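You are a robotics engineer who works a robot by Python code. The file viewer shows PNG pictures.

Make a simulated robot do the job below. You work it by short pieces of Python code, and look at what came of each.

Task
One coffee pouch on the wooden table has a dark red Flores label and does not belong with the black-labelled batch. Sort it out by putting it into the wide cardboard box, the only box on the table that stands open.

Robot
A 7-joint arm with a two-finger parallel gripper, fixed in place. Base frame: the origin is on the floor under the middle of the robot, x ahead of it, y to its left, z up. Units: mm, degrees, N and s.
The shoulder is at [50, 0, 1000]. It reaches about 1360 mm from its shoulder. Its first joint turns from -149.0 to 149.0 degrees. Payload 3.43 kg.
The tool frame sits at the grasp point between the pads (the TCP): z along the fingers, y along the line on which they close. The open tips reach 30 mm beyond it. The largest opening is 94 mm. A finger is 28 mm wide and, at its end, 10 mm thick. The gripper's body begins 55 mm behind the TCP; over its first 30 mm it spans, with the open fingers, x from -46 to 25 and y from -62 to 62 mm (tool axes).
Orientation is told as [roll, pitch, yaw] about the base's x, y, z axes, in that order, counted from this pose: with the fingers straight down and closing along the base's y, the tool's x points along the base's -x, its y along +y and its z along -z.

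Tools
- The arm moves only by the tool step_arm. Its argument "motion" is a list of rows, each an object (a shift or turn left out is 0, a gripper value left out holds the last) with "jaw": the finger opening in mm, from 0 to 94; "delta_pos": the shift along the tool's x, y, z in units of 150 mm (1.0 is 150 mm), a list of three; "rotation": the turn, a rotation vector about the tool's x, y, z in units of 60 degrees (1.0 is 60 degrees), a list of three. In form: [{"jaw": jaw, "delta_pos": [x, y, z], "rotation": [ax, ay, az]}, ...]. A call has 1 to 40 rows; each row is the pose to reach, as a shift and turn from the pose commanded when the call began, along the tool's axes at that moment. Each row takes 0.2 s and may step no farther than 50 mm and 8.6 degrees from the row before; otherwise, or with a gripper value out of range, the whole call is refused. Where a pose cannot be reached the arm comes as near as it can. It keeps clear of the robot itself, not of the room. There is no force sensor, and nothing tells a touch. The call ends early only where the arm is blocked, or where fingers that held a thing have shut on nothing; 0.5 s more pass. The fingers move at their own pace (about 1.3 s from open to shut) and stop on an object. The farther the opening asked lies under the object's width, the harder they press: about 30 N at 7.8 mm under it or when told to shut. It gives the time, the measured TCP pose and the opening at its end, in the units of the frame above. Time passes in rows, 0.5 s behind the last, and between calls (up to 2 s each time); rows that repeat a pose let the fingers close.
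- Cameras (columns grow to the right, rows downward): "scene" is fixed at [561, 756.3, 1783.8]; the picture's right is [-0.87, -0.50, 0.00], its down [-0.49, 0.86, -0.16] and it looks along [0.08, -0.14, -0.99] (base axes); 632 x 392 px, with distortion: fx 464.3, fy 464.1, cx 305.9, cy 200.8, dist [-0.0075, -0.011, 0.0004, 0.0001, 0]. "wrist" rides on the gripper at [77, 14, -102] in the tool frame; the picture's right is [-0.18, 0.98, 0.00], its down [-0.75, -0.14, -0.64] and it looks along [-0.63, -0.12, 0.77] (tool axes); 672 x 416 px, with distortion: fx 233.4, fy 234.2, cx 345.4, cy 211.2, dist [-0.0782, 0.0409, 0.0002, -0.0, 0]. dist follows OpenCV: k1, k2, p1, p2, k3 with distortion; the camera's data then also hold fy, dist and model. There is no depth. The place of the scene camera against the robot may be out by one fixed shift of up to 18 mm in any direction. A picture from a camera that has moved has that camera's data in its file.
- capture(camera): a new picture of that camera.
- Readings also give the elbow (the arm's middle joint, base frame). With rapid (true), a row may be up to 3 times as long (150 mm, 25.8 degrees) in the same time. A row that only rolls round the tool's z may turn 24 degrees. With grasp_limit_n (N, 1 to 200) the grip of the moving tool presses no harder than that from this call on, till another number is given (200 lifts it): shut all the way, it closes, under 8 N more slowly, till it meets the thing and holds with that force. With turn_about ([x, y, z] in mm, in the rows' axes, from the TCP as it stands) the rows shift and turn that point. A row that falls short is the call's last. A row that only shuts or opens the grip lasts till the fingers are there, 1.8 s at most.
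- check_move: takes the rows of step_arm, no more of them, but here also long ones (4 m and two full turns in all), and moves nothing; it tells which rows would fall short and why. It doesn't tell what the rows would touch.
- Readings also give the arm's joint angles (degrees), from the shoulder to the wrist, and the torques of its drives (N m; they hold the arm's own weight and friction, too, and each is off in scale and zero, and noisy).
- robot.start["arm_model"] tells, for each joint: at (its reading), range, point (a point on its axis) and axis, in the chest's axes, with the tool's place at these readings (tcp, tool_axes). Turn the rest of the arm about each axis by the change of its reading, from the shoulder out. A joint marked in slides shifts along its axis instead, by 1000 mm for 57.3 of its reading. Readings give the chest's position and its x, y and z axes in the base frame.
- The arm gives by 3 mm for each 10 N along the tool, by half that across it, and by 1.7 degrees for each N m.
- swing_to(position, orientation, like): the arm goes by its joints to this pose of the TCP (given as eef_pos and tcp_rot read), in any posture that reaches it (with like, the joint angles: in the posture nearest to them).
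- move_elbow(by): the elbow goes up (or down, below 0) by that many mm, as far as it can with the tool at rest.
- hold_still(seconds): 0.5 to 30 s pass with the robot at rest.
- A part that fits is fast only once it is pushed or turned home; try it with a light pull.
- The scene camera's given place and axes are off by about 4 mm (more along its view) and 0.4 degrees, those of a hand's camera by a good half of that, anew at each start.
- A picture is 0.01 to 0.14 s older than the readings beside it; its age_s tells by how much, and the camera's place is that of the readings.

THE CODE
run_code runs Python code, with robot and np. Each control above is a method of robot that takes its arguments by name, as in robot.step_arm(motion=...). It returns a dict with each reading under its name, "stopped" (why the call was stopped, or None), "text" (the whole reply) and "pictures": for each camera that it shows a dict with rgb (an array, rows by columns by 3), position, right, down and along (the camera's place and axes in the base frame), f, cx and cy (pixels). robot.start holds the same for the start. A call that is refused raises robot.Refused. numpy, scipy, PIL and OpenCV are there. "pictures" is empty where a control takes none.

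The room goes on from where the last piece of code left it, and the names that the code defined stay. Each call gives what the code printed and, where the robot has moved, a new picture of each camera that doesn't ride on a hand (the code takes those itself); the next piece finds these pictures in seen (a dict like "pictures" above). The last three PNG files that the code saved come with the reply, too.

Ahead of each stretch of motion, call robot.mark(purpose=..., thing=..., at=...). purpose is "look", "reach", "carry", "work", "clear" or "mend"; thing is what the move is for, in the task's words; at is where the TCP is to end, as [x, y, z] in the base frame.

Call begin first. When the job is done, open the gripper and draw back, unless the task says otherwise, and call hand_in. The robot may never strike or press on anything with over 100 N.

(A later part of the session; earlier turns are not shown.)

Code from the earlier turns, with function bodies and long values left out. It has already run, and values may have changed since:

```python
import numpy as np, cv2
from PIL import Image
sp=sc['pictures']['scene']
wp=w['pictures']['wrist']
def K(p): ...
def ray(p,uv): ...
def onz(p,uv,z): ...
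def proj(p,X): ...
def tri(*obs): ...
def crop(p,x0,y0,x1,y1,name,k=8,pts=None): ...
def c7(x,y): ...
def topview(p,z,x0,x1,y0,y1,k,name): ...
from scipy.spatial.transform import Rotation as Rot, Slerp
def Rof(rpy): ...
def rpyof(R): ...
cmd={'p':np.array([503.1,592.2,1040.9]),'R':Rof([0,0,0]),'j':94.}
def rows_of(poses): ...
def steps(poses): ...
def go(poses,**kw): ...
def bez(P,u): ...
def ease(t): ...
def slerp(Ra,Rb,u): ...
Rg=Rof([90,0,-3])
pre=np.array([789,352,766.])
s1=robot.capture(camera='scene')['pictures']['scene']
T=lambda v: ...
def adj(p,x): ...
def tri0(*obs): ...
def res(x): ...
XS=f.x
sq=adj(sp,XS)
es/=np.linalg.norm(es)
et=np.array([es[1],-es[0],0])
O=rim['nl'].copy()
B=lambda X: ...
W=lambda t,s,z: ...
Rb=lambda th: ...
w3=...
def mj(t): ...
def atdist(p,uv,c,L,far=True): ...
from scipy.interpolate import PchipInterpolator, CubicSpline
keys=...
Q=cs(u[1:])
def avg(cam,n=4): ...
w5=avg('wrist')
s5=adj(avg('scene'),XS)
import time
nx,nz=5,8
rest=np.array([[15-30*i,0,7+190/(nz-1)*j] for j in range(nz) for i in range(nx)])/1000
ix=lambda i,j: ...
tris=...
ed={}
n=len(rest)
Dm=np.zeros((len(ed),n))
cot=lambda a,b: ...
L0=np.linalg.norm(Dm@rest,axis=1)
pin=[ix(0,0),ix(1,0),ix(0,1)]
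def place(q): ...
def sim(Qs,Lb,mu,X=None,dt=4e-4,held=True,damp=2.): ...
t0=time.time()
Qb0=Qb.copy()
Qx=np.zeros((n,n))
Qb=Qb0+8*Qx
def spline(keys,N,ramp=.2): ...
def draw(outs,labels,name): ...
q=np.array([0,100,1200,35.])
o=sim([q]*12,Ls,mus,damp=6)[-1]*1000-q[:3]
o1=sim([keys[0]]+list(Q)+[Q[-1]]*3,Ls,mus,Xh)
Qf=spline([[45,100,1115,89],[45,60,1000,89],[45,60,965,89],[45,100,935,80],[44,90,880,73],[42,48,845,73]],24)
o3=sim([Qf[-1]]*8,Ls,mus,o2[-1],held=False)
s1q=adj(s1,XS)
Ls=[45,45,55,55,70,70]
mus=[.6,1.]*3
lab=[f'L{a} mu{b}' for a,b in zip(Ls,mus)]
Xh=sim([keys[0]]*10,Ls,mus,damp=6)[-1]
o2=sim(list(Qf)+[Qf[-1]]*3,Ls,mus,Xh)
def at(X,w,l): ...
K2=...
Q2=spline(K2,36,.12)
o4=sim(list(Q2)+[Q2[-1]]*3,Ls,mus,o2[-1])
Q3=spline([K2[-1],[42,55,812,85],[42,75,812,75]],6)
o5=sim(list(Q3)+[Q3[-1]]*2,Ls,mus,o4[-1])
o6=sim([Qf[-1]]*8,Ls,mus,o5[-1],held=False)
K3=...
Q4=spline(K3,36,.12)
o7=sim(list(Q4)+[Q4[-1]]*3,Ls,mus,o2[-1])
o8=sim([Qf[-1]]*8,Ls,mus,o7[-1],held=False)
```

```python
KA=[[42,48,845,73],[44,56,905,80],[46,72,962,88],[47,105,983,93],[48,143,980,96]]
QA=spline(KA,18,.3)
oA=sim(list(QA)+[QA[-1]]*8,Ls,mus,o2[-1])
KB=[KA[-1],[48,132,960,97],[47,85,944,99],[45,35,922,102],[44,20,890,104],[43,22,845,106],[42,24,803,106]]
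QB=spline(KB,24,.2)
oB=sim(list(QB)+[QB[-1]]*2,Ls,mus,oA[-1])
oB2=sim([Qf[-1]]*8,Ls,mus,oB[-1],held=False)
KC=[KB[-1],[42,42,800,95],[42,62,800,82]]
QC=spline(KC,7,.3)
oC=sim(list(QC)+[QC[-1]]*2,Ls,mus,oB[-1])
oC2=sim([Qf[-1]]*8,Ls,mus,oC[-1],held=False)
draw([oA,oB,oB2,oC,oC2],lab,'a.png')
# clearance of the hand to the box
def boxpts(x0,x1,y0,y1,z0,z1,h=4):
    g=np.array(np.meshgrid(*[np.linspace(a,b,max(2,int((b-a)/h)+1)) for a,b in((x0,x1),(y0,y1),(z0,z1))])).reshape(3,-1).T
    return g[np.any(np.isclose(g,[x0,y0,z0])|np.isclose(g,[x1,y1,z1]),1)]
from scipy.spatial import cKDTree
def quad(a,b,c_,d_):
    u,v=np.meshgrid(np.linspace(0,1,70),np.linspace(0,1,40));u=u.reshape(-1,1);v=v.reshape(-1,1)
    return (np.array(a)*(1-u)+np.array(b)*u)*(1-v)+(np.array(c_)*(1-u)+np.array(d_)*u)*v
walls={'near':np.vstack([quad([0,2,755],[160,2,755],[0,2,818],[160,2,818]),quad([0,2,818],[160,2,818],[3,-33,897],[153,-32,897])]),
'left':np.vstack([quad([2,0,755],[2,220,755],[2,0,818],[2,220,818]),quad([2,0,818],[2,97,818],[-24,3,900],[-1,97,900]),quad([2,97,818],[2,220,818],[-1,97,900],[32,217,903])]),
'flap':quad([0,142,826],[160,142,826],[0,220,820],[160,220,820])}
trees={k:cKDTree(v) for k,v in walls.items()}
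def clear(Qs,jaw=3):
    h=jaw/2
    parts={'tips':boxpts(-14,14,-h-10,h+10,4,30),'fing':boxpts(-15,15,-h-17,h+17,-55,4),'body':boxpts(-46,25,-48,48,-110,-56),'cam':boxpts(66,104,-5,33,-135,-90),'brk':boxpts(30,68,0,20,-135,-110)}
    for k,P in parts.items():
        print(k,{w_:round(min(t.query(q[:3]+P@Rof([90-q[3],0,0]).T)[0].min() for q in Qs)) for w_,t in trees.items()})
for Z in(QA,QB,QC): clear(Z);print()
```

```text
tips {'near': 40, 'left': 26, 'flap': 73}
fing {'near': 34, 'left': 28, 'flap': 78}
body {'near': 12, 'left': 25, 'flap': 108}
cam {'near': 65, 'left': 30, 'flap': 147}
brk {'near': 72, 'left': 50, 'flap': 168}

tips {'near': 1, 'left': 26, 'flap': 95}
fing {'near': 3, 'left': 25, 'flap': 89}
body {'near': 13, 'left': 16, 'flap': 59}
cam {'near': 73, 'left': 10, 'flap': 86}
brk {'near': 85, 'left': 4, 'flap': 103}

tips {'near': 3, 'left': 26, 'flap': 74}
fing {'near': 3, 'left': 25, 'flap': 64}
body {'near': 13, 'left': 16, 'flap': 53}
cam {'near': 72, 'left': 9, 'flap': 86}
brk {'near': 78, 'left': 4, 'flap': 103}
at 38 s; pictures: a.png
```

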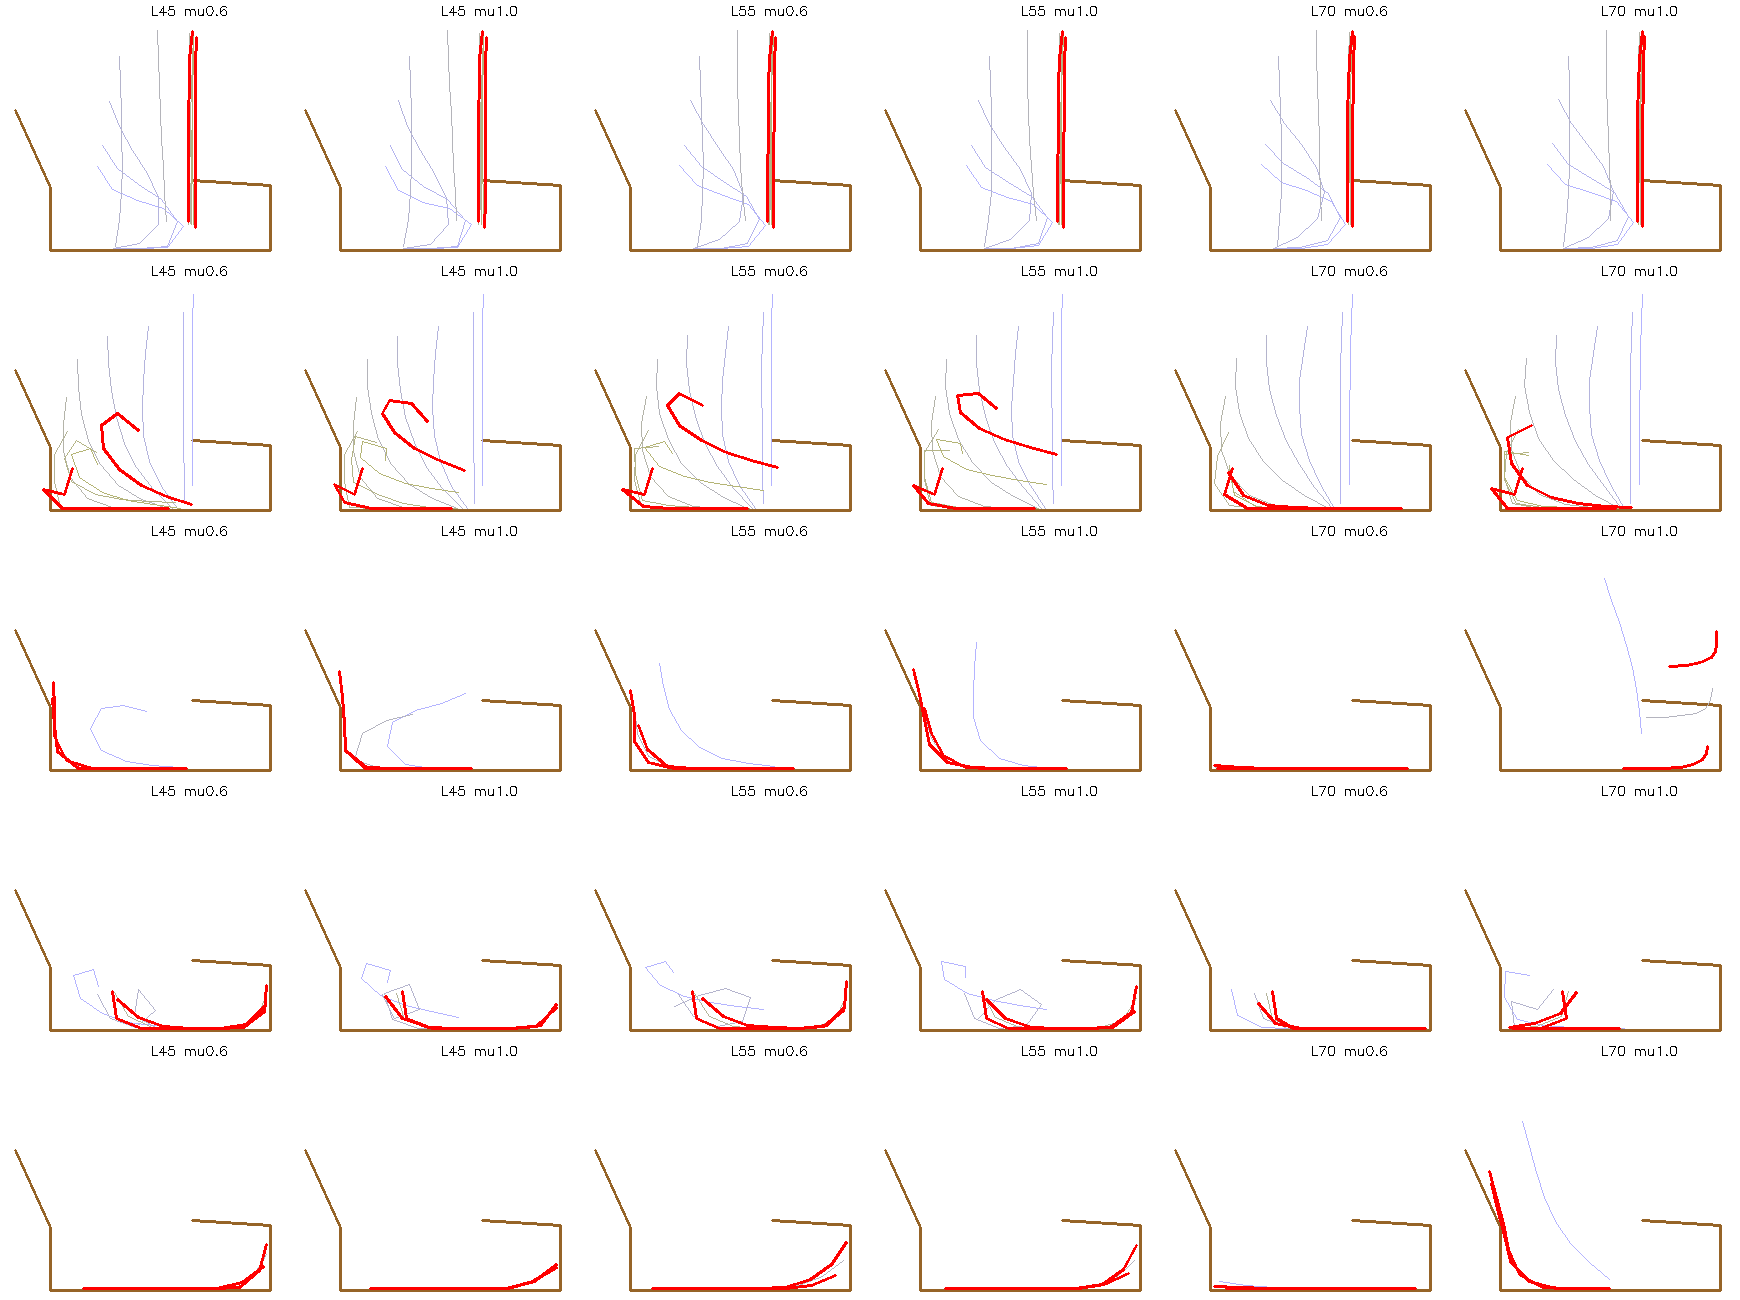

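```python
QR=spline([[42,48,845,73],[42,46,930,76],[42,40,1020,80]],12,.45)[1:]
clear(np.vstack([[42,48,845,73],QR]),jaw=44)
path=[(cmd['p'].copy(),cmd['R'].copy(),44)]+[(W(*q[:3]),Rb(q[3]),44 if q[2]<940 else 94) for q in QR]
print(steps(path))
robot.mark(purpose='clear',thing='Flores coffee pouch',at=path[-1][0].tolist())
r=go(path)
w6=avg('wrist',2);s6=adj(avg('scene',2),XS)
crop(s6,180,200,380,392,'a.png',k=6)
crop(w6,190,20,560,280,'b.png',k=4)
```

```text
tips {'near': 20, 'left': 26, 'flap': 55}
fing {'near': 14, 'left': 27, 'flap': 62}
body {'near': 12, 'left': 25, 'flap': 108}
cam {'near': 65, 'left': 30, 'flap': 147}
brk {'near': 72, 'left': 50, 'flap': 168}
(np.float64(26.3597600487226), np.float64(1.1037369927559526))
t: 41.3
eef_pos: [570.0, 780.9, 1019.8]
tcp_rot: [10.1, 0.2, 19.8]
grip_width: 93.9
joint angles: [-54.6, 103.3, 12.7, 12.7, 8.5, -97.6, 36.3]
joint torques: [-3.6, 29.07, 10.54, 7.72, 0.07, -0.15, -0.08]
elbow: [524.0, 670.4, 1192.1]
joints allow a turn about the tool's z of: [130.0, -200.0]
chest position: [-0.8, 0.2, 999.7]
chest axes: [[1.0, 0.0, 0.0], [0.0, 1.0, 0.0], [0.0, 0.0, 1.0]]
at 41 s; pictures: scene, a.png, b.png
```

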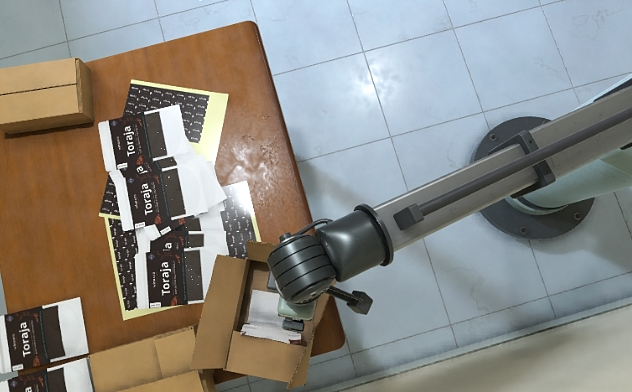

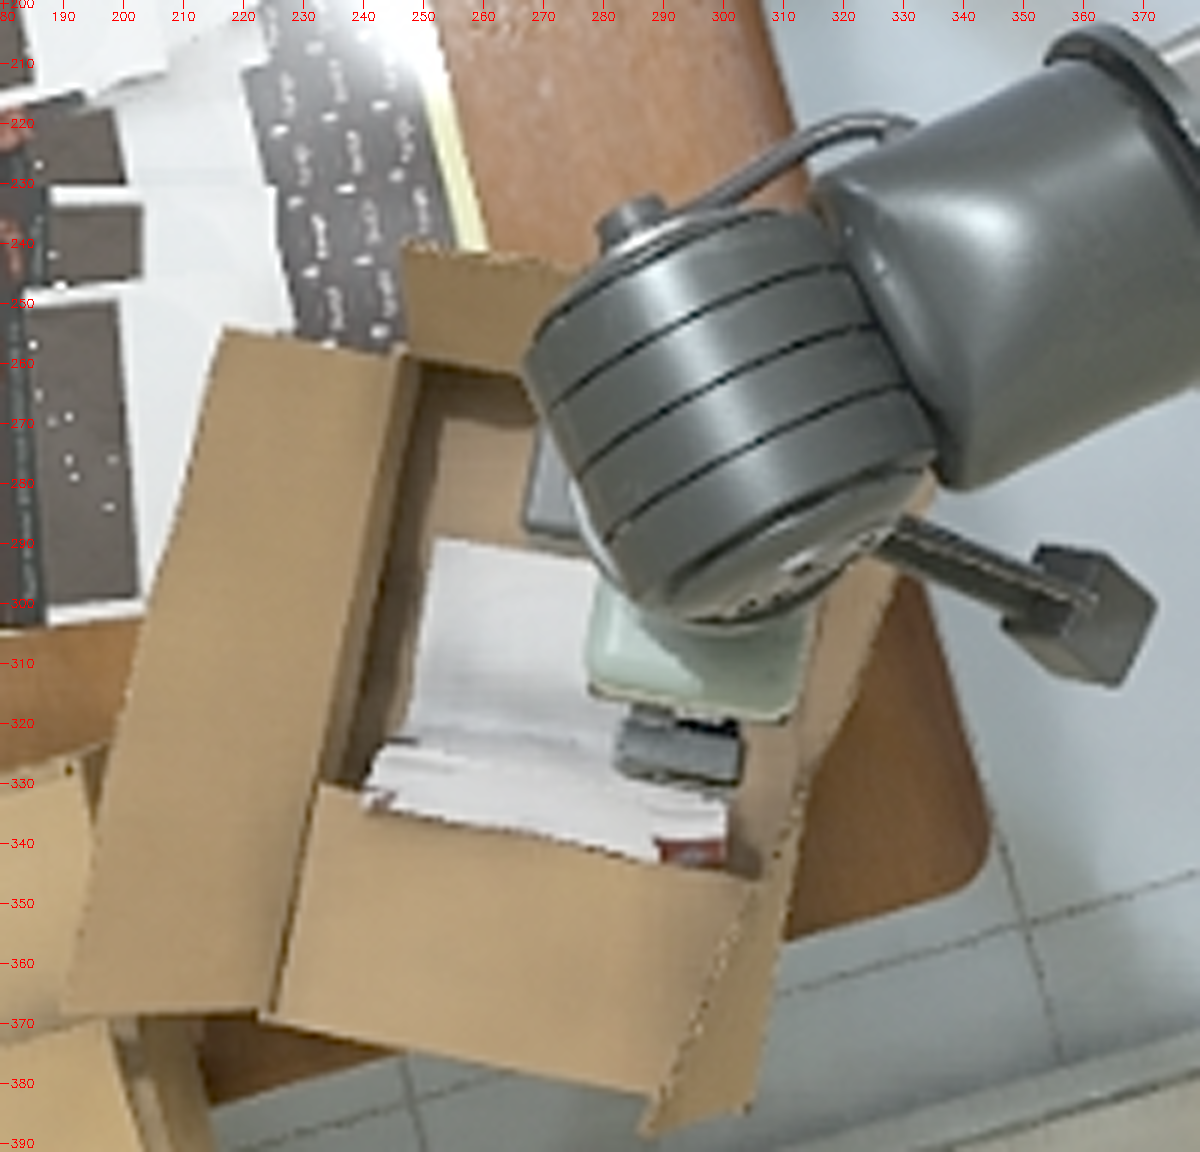

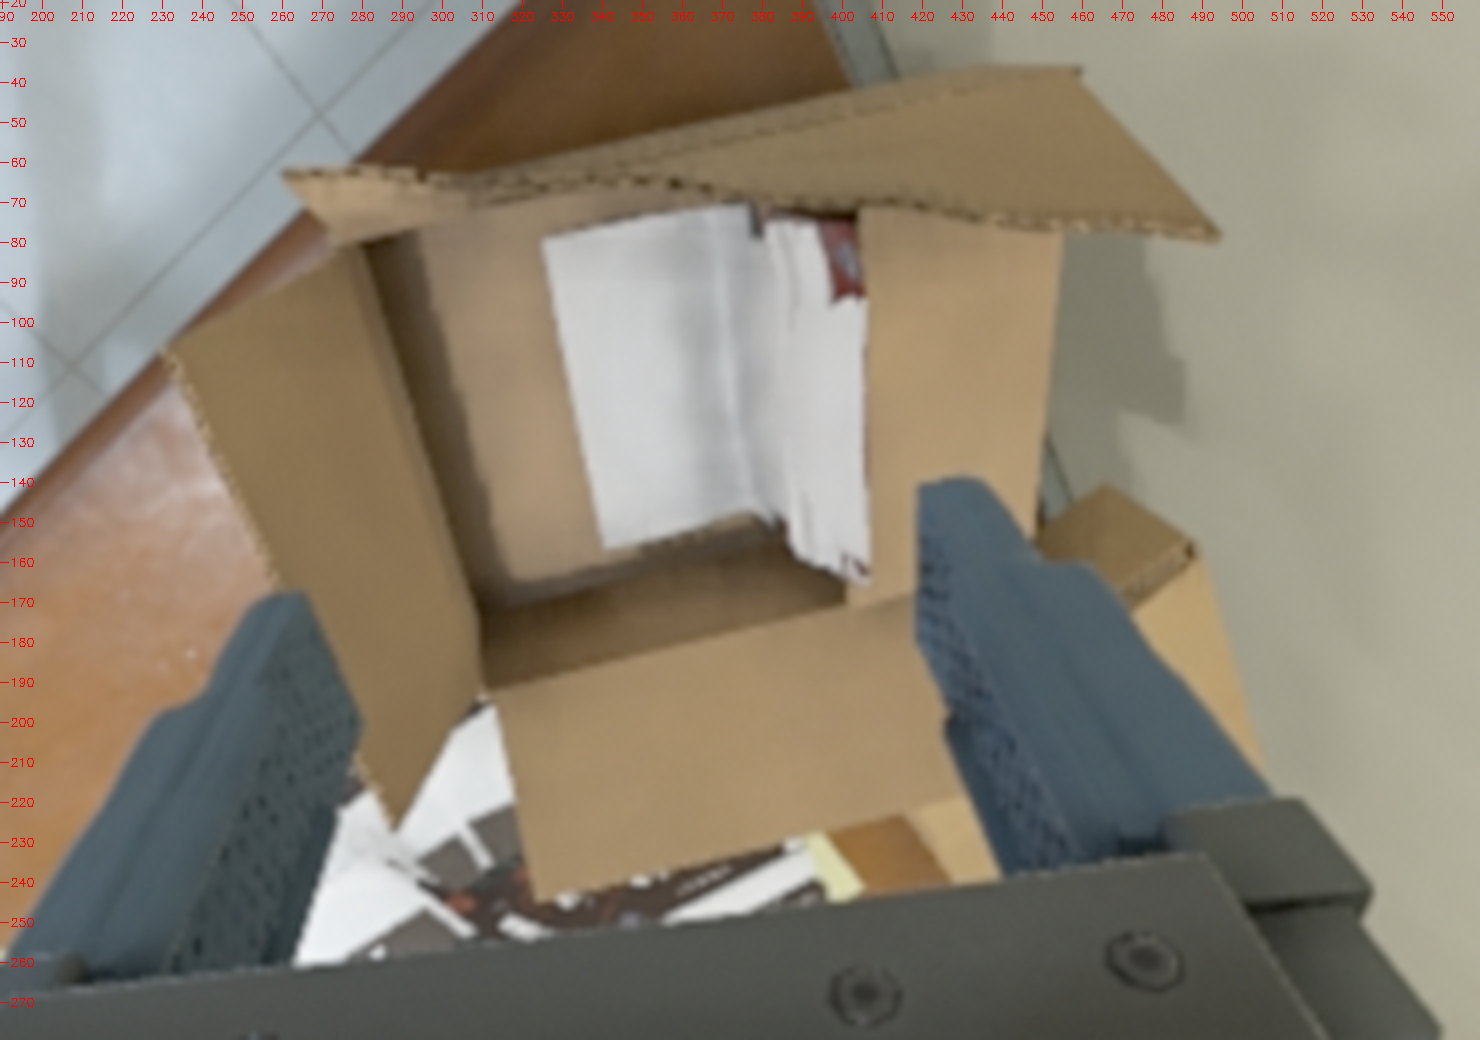

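```python
w7=avg('wrist',4);s7=adj(avg('scene',4),XS)
crop(s7,228,280,318,355,'a.png',k=14)
crop(w7,315,60,435,180,'b.png',k=10)
raw=robot.capture(camera='scene')['pictures']['scene']['rgb']
df=np.abs(raw.astype(float)-sp['rgb']).max(-1)
Image.fromarray(np.clip(df*3,0,255).astype(np.uint8)).resize((1264,784)).save('c.png')
for nm,a,b in [('C',(252,289),(340.5,156.5)),('fold R',(239.5,334),(406.5,165.5)),('top R',(243,323.3),(388,158)),('logo',(294,341.5),(401,85)),('red notch',(288.5,339.3),(397,96)),('top L',(300.5,333),(381,75)),('flap corner',(232.7,330),(401,171))]:
    X,e=tri((s7,a),(w7,b));print(nm,B(X),e)
```

```text
C [141.5  60.  760.4] [0.5, 0.5]
fold R [140.6 145.  841. ] [0.8, 0.8]
top R [141.7 128.6 805.2] [0.3, 0.3]
logo [ 33.3 141.  840.7] [0.3, 0.3]
red notch [ 45.3 138.6 834.4] [1.5, 1.5]
top L [ 23.3 126.4 812.8] [0.3, 0.3]
flap corner [157.1 141.9 825.7] [0.9, 0.9]
at 41 s; pictures: a.png, b.png, c.png
```

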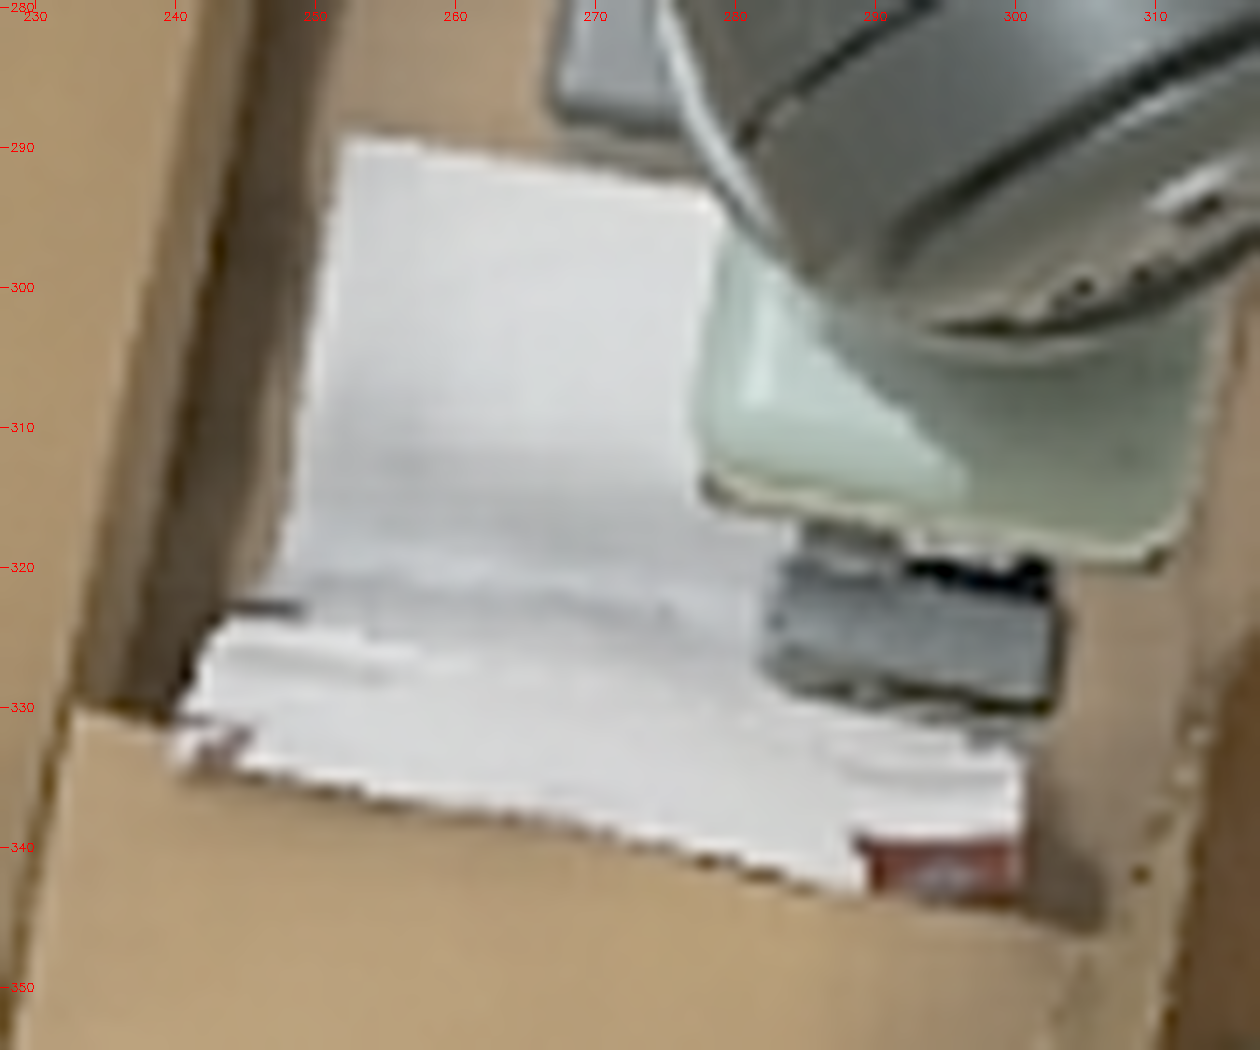

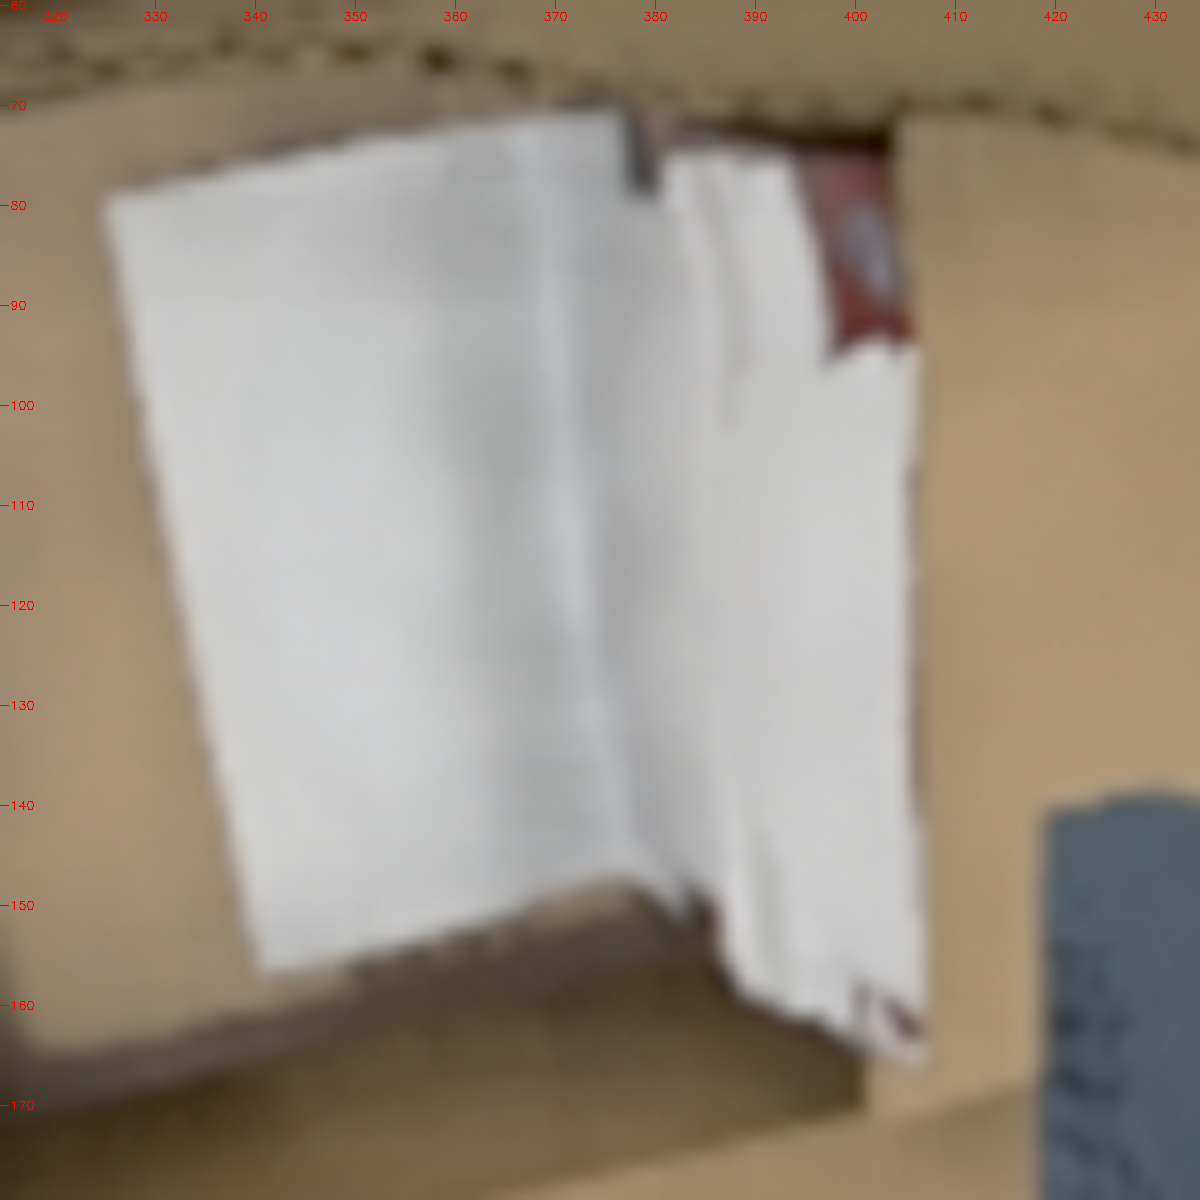

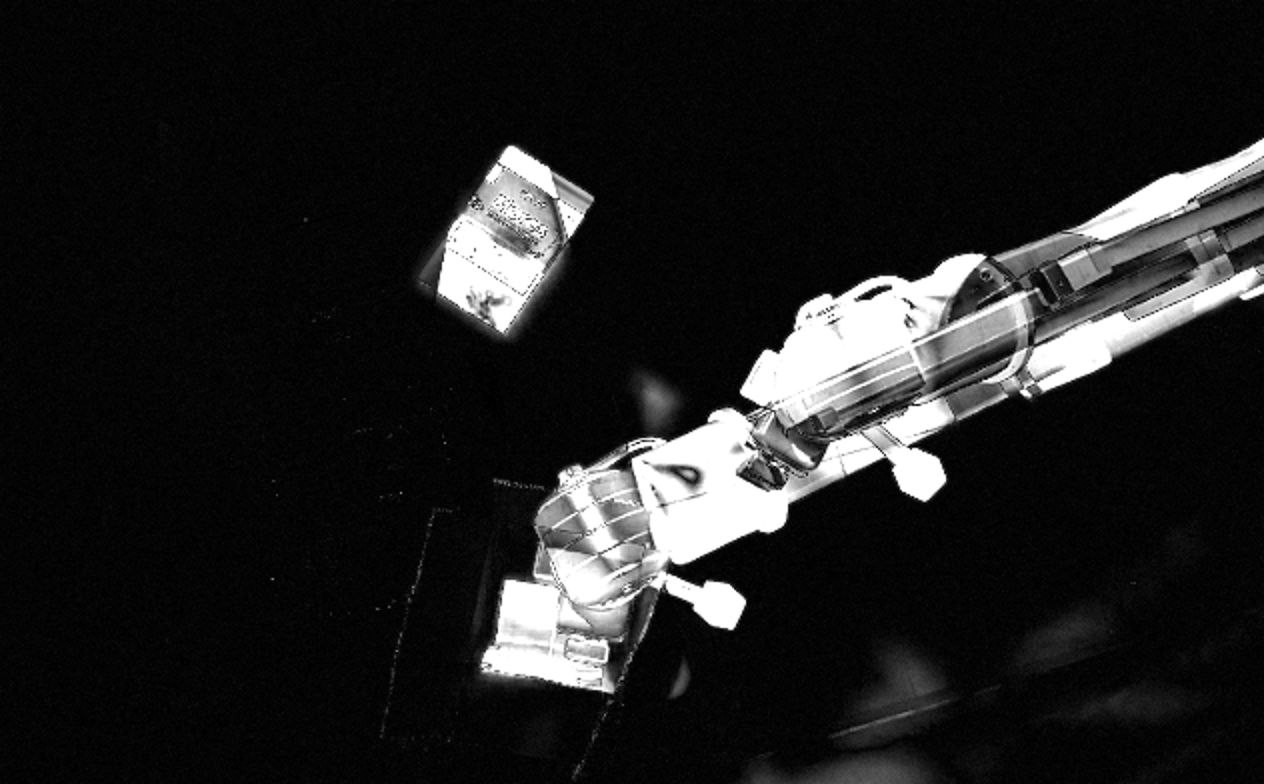

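```python
def cut(pw,uv,line):
    # hand-camera ray against the scene camera's sheet through a polyline
    o,d=ray(pw,uv);zs=np.arange(780,880,.25);X=o+d*((zs-o[2])/d[2])[:,None];q=proj(sq,X)
    L=np.array(line);e=q[:,1]-np.interp(q[:,0],L[:,0],L[:,1]);return B(X[np.argmin(abs(e))])
fl=[(232.7,330),(248,333.3),(262,337),(278,341),(290,343.8),(305,346)]
for uv in[(357.5,55),(359.8,72),(360.5,90),(360.5,105),(360.5,122)]:print('flap w3',cut(w3,uv,fl))
for uv in[(488,147),(486,170),(479,192),(470,210),(461,233)]:print('flap w5 top',cut(w5,uv,fl))
for uv in[(590,85),(585,102),(580,120),(576,140)]:print('flap w0',cut(wp,uv,fl))
cr=[(239.5,334),(252,336.6),(267,338.2),(280,341.3),(289,343.2),(300,343.7)]
for uv in[(404,76),(406.3,95),(405.5,115),(406,140),(406.8,160)]:print('crest',cut(w7,uv,cr))
```

```text
flap w3 [ 21.4 146.8 835.8]
flap w3 [ 51.1 147.2 835.5]
flap w3 [ 84.6 145.6 832.2]
flap w3 [114.9 144.3 827.8]
flap w3 [152.4 143.3 821.8]
flap w5 top [ 43.5 147.3 837.5]
flap w5 top [ 58.5 146.  841. ]
flap w5 top [ 77.1 145.1 840. ]
flap w5 top [ 97.2 144.4 835.8]
flap w5 top [125.2 142.7 832.8]
flap w0 [ 46.7 147.1 837. ]
flap w0 [ 68.3 146.3 834.5]
flap w0 [ 93.9 145.2 831.8]
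flap w0 [124.6 143.  831.5]
crest [ 23.8 143.1 845. ]
crest [ 44.9 145.5 844. ]
crest [ 69.4 145.2 840.2]
crest [104.2 146.1 837. ]
crest [134.8 146.5 836.8]
at 41 s; pictures: none, as the robot has not moved
```

```python
walls['flap']=np.vstack([quad([0,147,836],[70,145,841],[0,220,820],[70,220,820]),quad([70,145,841],[160,142,827],[70,220,820],[160,220,820])])
walls['right']=np.vstack([quad([157,0,755],[157,220,755],[157,0,818],[157,220,818]),quad([157,0,818],[157,220,818],[205,0,880],[212,220,880])])
trees={k:cKDTree(v) for k,v in walls.items()}
Rl=lambda q:Rof([90-q[3],q[4],0])
Rz=Rot.from_euler('z',19.8,degrees=True).as_matrix()
tip0=np.array([42,40,1020])+Rl([0,0,0,80,0])@[0,0,30]
KP=[[*tip0,80,0],[85,100,925,79,6],[102,120,860,78,9],[103,123,815,78,9],[103,126,771,78,9]]
QP=spline(KP,20,.3)[1:]
def clear2(Qs,h=0):
    parts={'tips':boxpts(-14,14,-h-10,h+10,4,30),'fing':boxpts(-15,15,-h-17,h+17,-55,4),'body':boxpts(-46,25,-48,48,-110,-56),'cam':boxpts(66,104,-5,33,-135,-90),'brk':boxpts(30,68,0,20,-135,-110)}
    for k,P in parts.items():
        print(k,{w_:round(min(t.query(q[:3]+(P-[0,0,30])@Rl(q).T)[0].min() for q in Qs)) for w_,t in trees.items()})
clear2(QP);print(QP.round().tolist())
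tp=lambda q,j:(W(*(q[:3]-Rl(q)@[0,0,30])),Rz@Rl(q),j)
path=[tp(q,0) for q in QP];print(steps(path),robot.check_move(motion=rows_of(path))['text'])
```

```text
tips {'near': 107, 'left': 71, 'flap': 13, 'right': 36}
fing {'near': 94, 'left': 79, 'flap': 9, 'right': 31}
body {'near': 62, 'left': 76, 'flap': 27, 'right': 10}
cam {'near': 118, 'left': 14, 'flap': 65, 'right': 128}
brk {'near': 124, 'left': 55, 'flap': 82, 'right': 107}
[[42.0, 46.0, 990.0, 80.0, 0.0], [44.0, 47.0, 988.0, 80.0, 0.0], [47.0, 52.0, 984.0, 80.0, 1.0], [53.0, 59.0, 977.0, 80.0, 1.0], [60.0, 69.0, 967.0, 80.0, 2.0], [68.0, 79.0, 956.0, 80.0, 4.0], [76.0, 89.0, 943.0, 79.0, 5.0], [83.0, 98.0, 929.0, 79.0, 6.0], [90.0, 106.0, 913.0, 79.0, 7.0], [95.0, 112.0, 897.0, 78.0, 8.0], [99.0, 117.0, 880.0, 78.0, 8.0], [102.0, 120.0, 862.0, 78.0, 9.0], [103.0, 122.0, 844.0, 78.0, 9.0], [103.0, 123.0, 826.0, 78.0, 9.0], [103.0, 123.0, 808.0, 78.0, 9.0], [103.0, 124.0, 793.0, 78.0, 9.0], [103.0, 125.0, 781.0, 78.0, 9.0], [103.0, 126.0, 774.0, 78.0, 9.0], [103.0, 126.0, 772.0, 78.0, 9.0], [103.0, 126.0, 771.0, 78.0, 9.0]]
(np.float64(18.554043298310354), np.float64(1.1495222188391234)) every row is in reach
at 41 s; pictures: scene
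```

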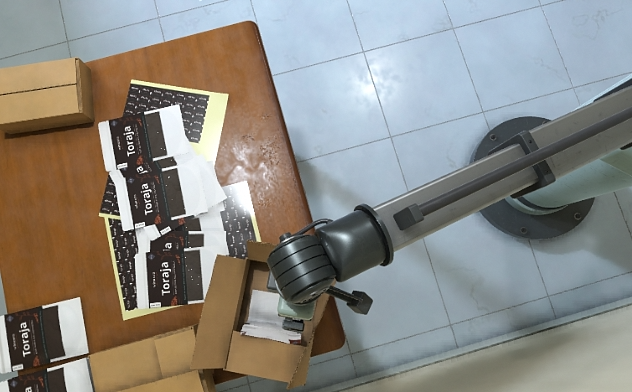

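```python
KP[-1][2]=773
QP=spline(KP,20,.3)[1:];QP=np.delete(QP,[0,18],0)
path=[tp(q,0) for q in QP]
robot.mark(purpose='mend',thing='Flores coffee pouch, raised end down into the open box',at=path[-1][0].tolist())
r=go(path)
w8=avg('wrist',2);s8=adj(avg('scene',2),XS)
crop(s8,180,200,380,392,'a.png',k=6)
Image.fromarray(w8['rgb']).resize((1344,832),Image.LANCZOS).save('wrist.png')
```

```text
t: 45.2
eef_pos: [604.6, 879.3, 802.2]
tcp_rot: [11.9, 9.0, 19.9]
grip_width: 0.0
joint angles: [-54.9, 89.7, 15.4, 15.4, 15.0, -90.1, 36.1]
joint torques: [-4.32, 32.28, 1.88, 2.03, 0.21, -0.15, -0.01]
elbow: [589.3, 768.1, 996.3]
joints allow a turn about the tool's z of: [130.0, -200.0]
chest position: [-0.8, 0.2, 999.7]
chest axes: [[1.0, 0.0, 0.0], [0.0, 1.0, 0.0], [0.0, 0.0, 1.0]]
at 45 s; pictures: scene, a.png, wrist.png
```

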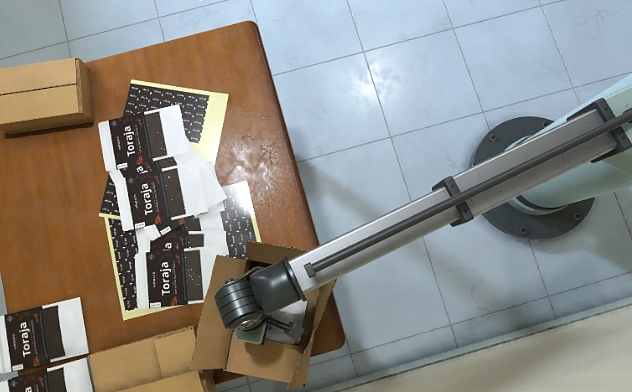

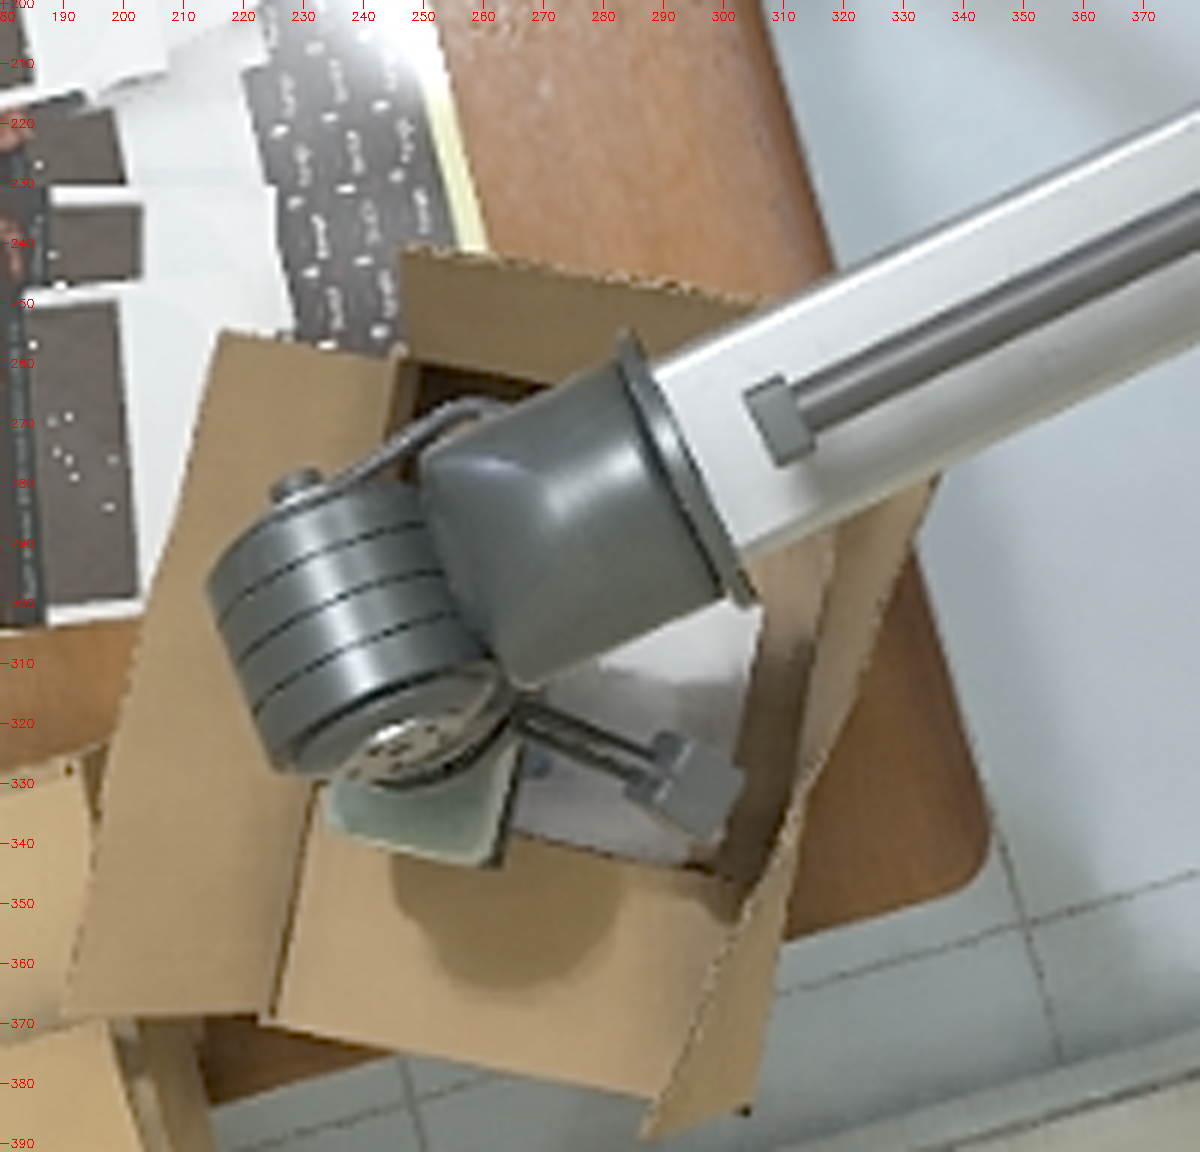

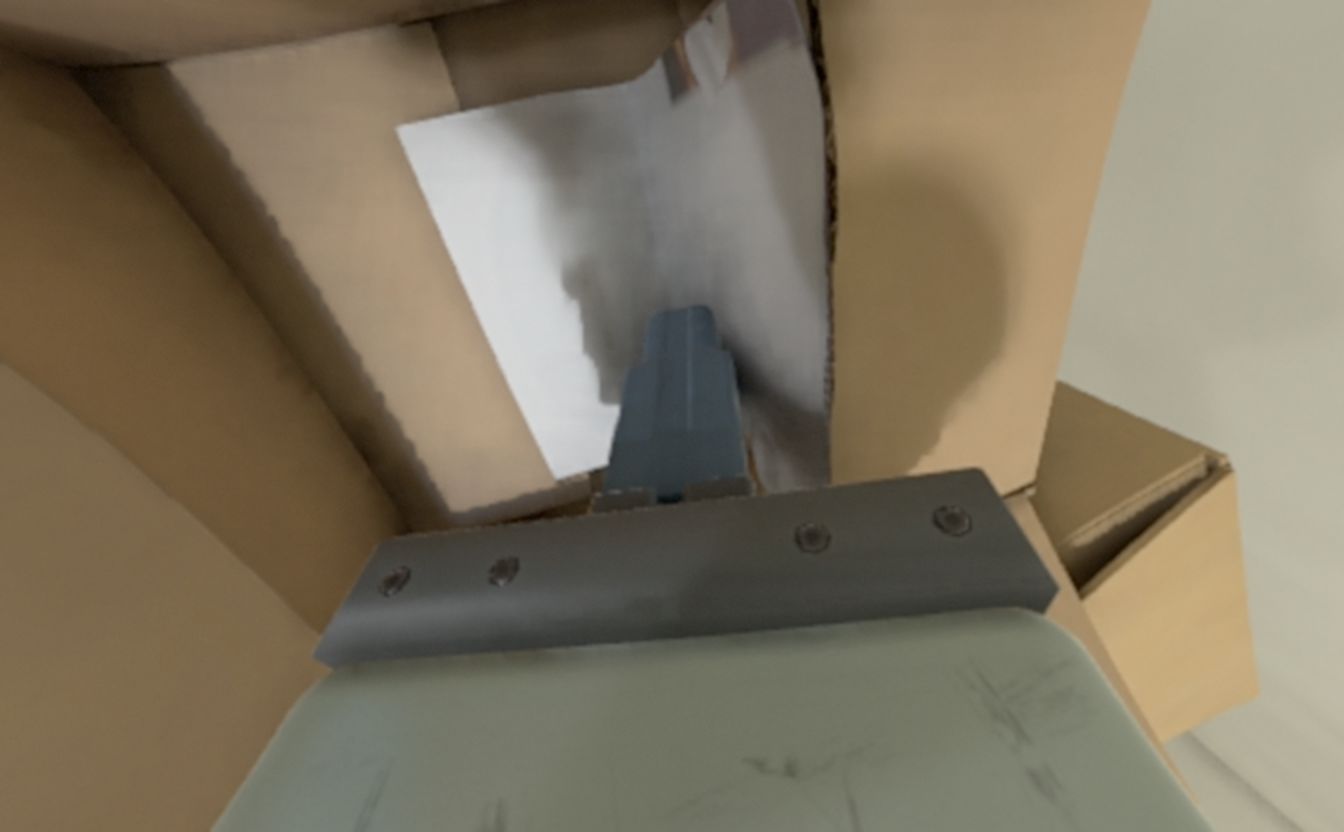

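```python
w8=avg('wrist',6);s8=adj(avg('scene',4),XS)
crop(w8,290,0,450,130,'a.png',k=8)
crop(w8,290,120,450,250,'b.png',k=8)
crop(s8,250,290,320,360,'c.png',k=14)
print('D',B(onz(w8,(197.5,63),759)),'C',B(onz(w8,(278,239),759)))
print('before D',B(onz(w7,(325,79.5),759)),'C',B(onz(w7,(340.5,156.5),759)))
def ont(p,uv,t):
    o,d=ray(p,uv);return B(o+d*(t-(o-O)@et)/(d@et))
def ons(p,uv,s_):
    o,d=ray(p,uv);return B(o+d*(s_-(o-O)@es)/(d@es))
print(B(w8['position']))
for uv in[(400,5),(410,50),(413,100),(412,180),(414,235)]: print([ons(w8,uv,s_) for s_ in(143,146)])
```

```text
D [ 24.5  62.8 759. ] C [145.8  63.7 759. ]
before D [ 22.4  61.3 759. ] C [142.2  59.6 759. ]
[ 47.3 112.2 915.2]
[array([ 34.9, 143. , 842.1]), array([ 33.7, 146. , 835. ])]
[array([ 45.4, 143. , 846.3]), array([ 45.2, 146. , 839.6])]
[array([ 57.9, 143. , 845.8]), array([ 58.9, 146. , 839.1])]
[array([ 86.1, 143. , 840. ]), array([ 89.8, 146. , 832.6])]
[array([113.6, 143. , 837.6]), array([120., 146., 830.])]
at 45 s; pictures: a.png, b.png, c.png
```

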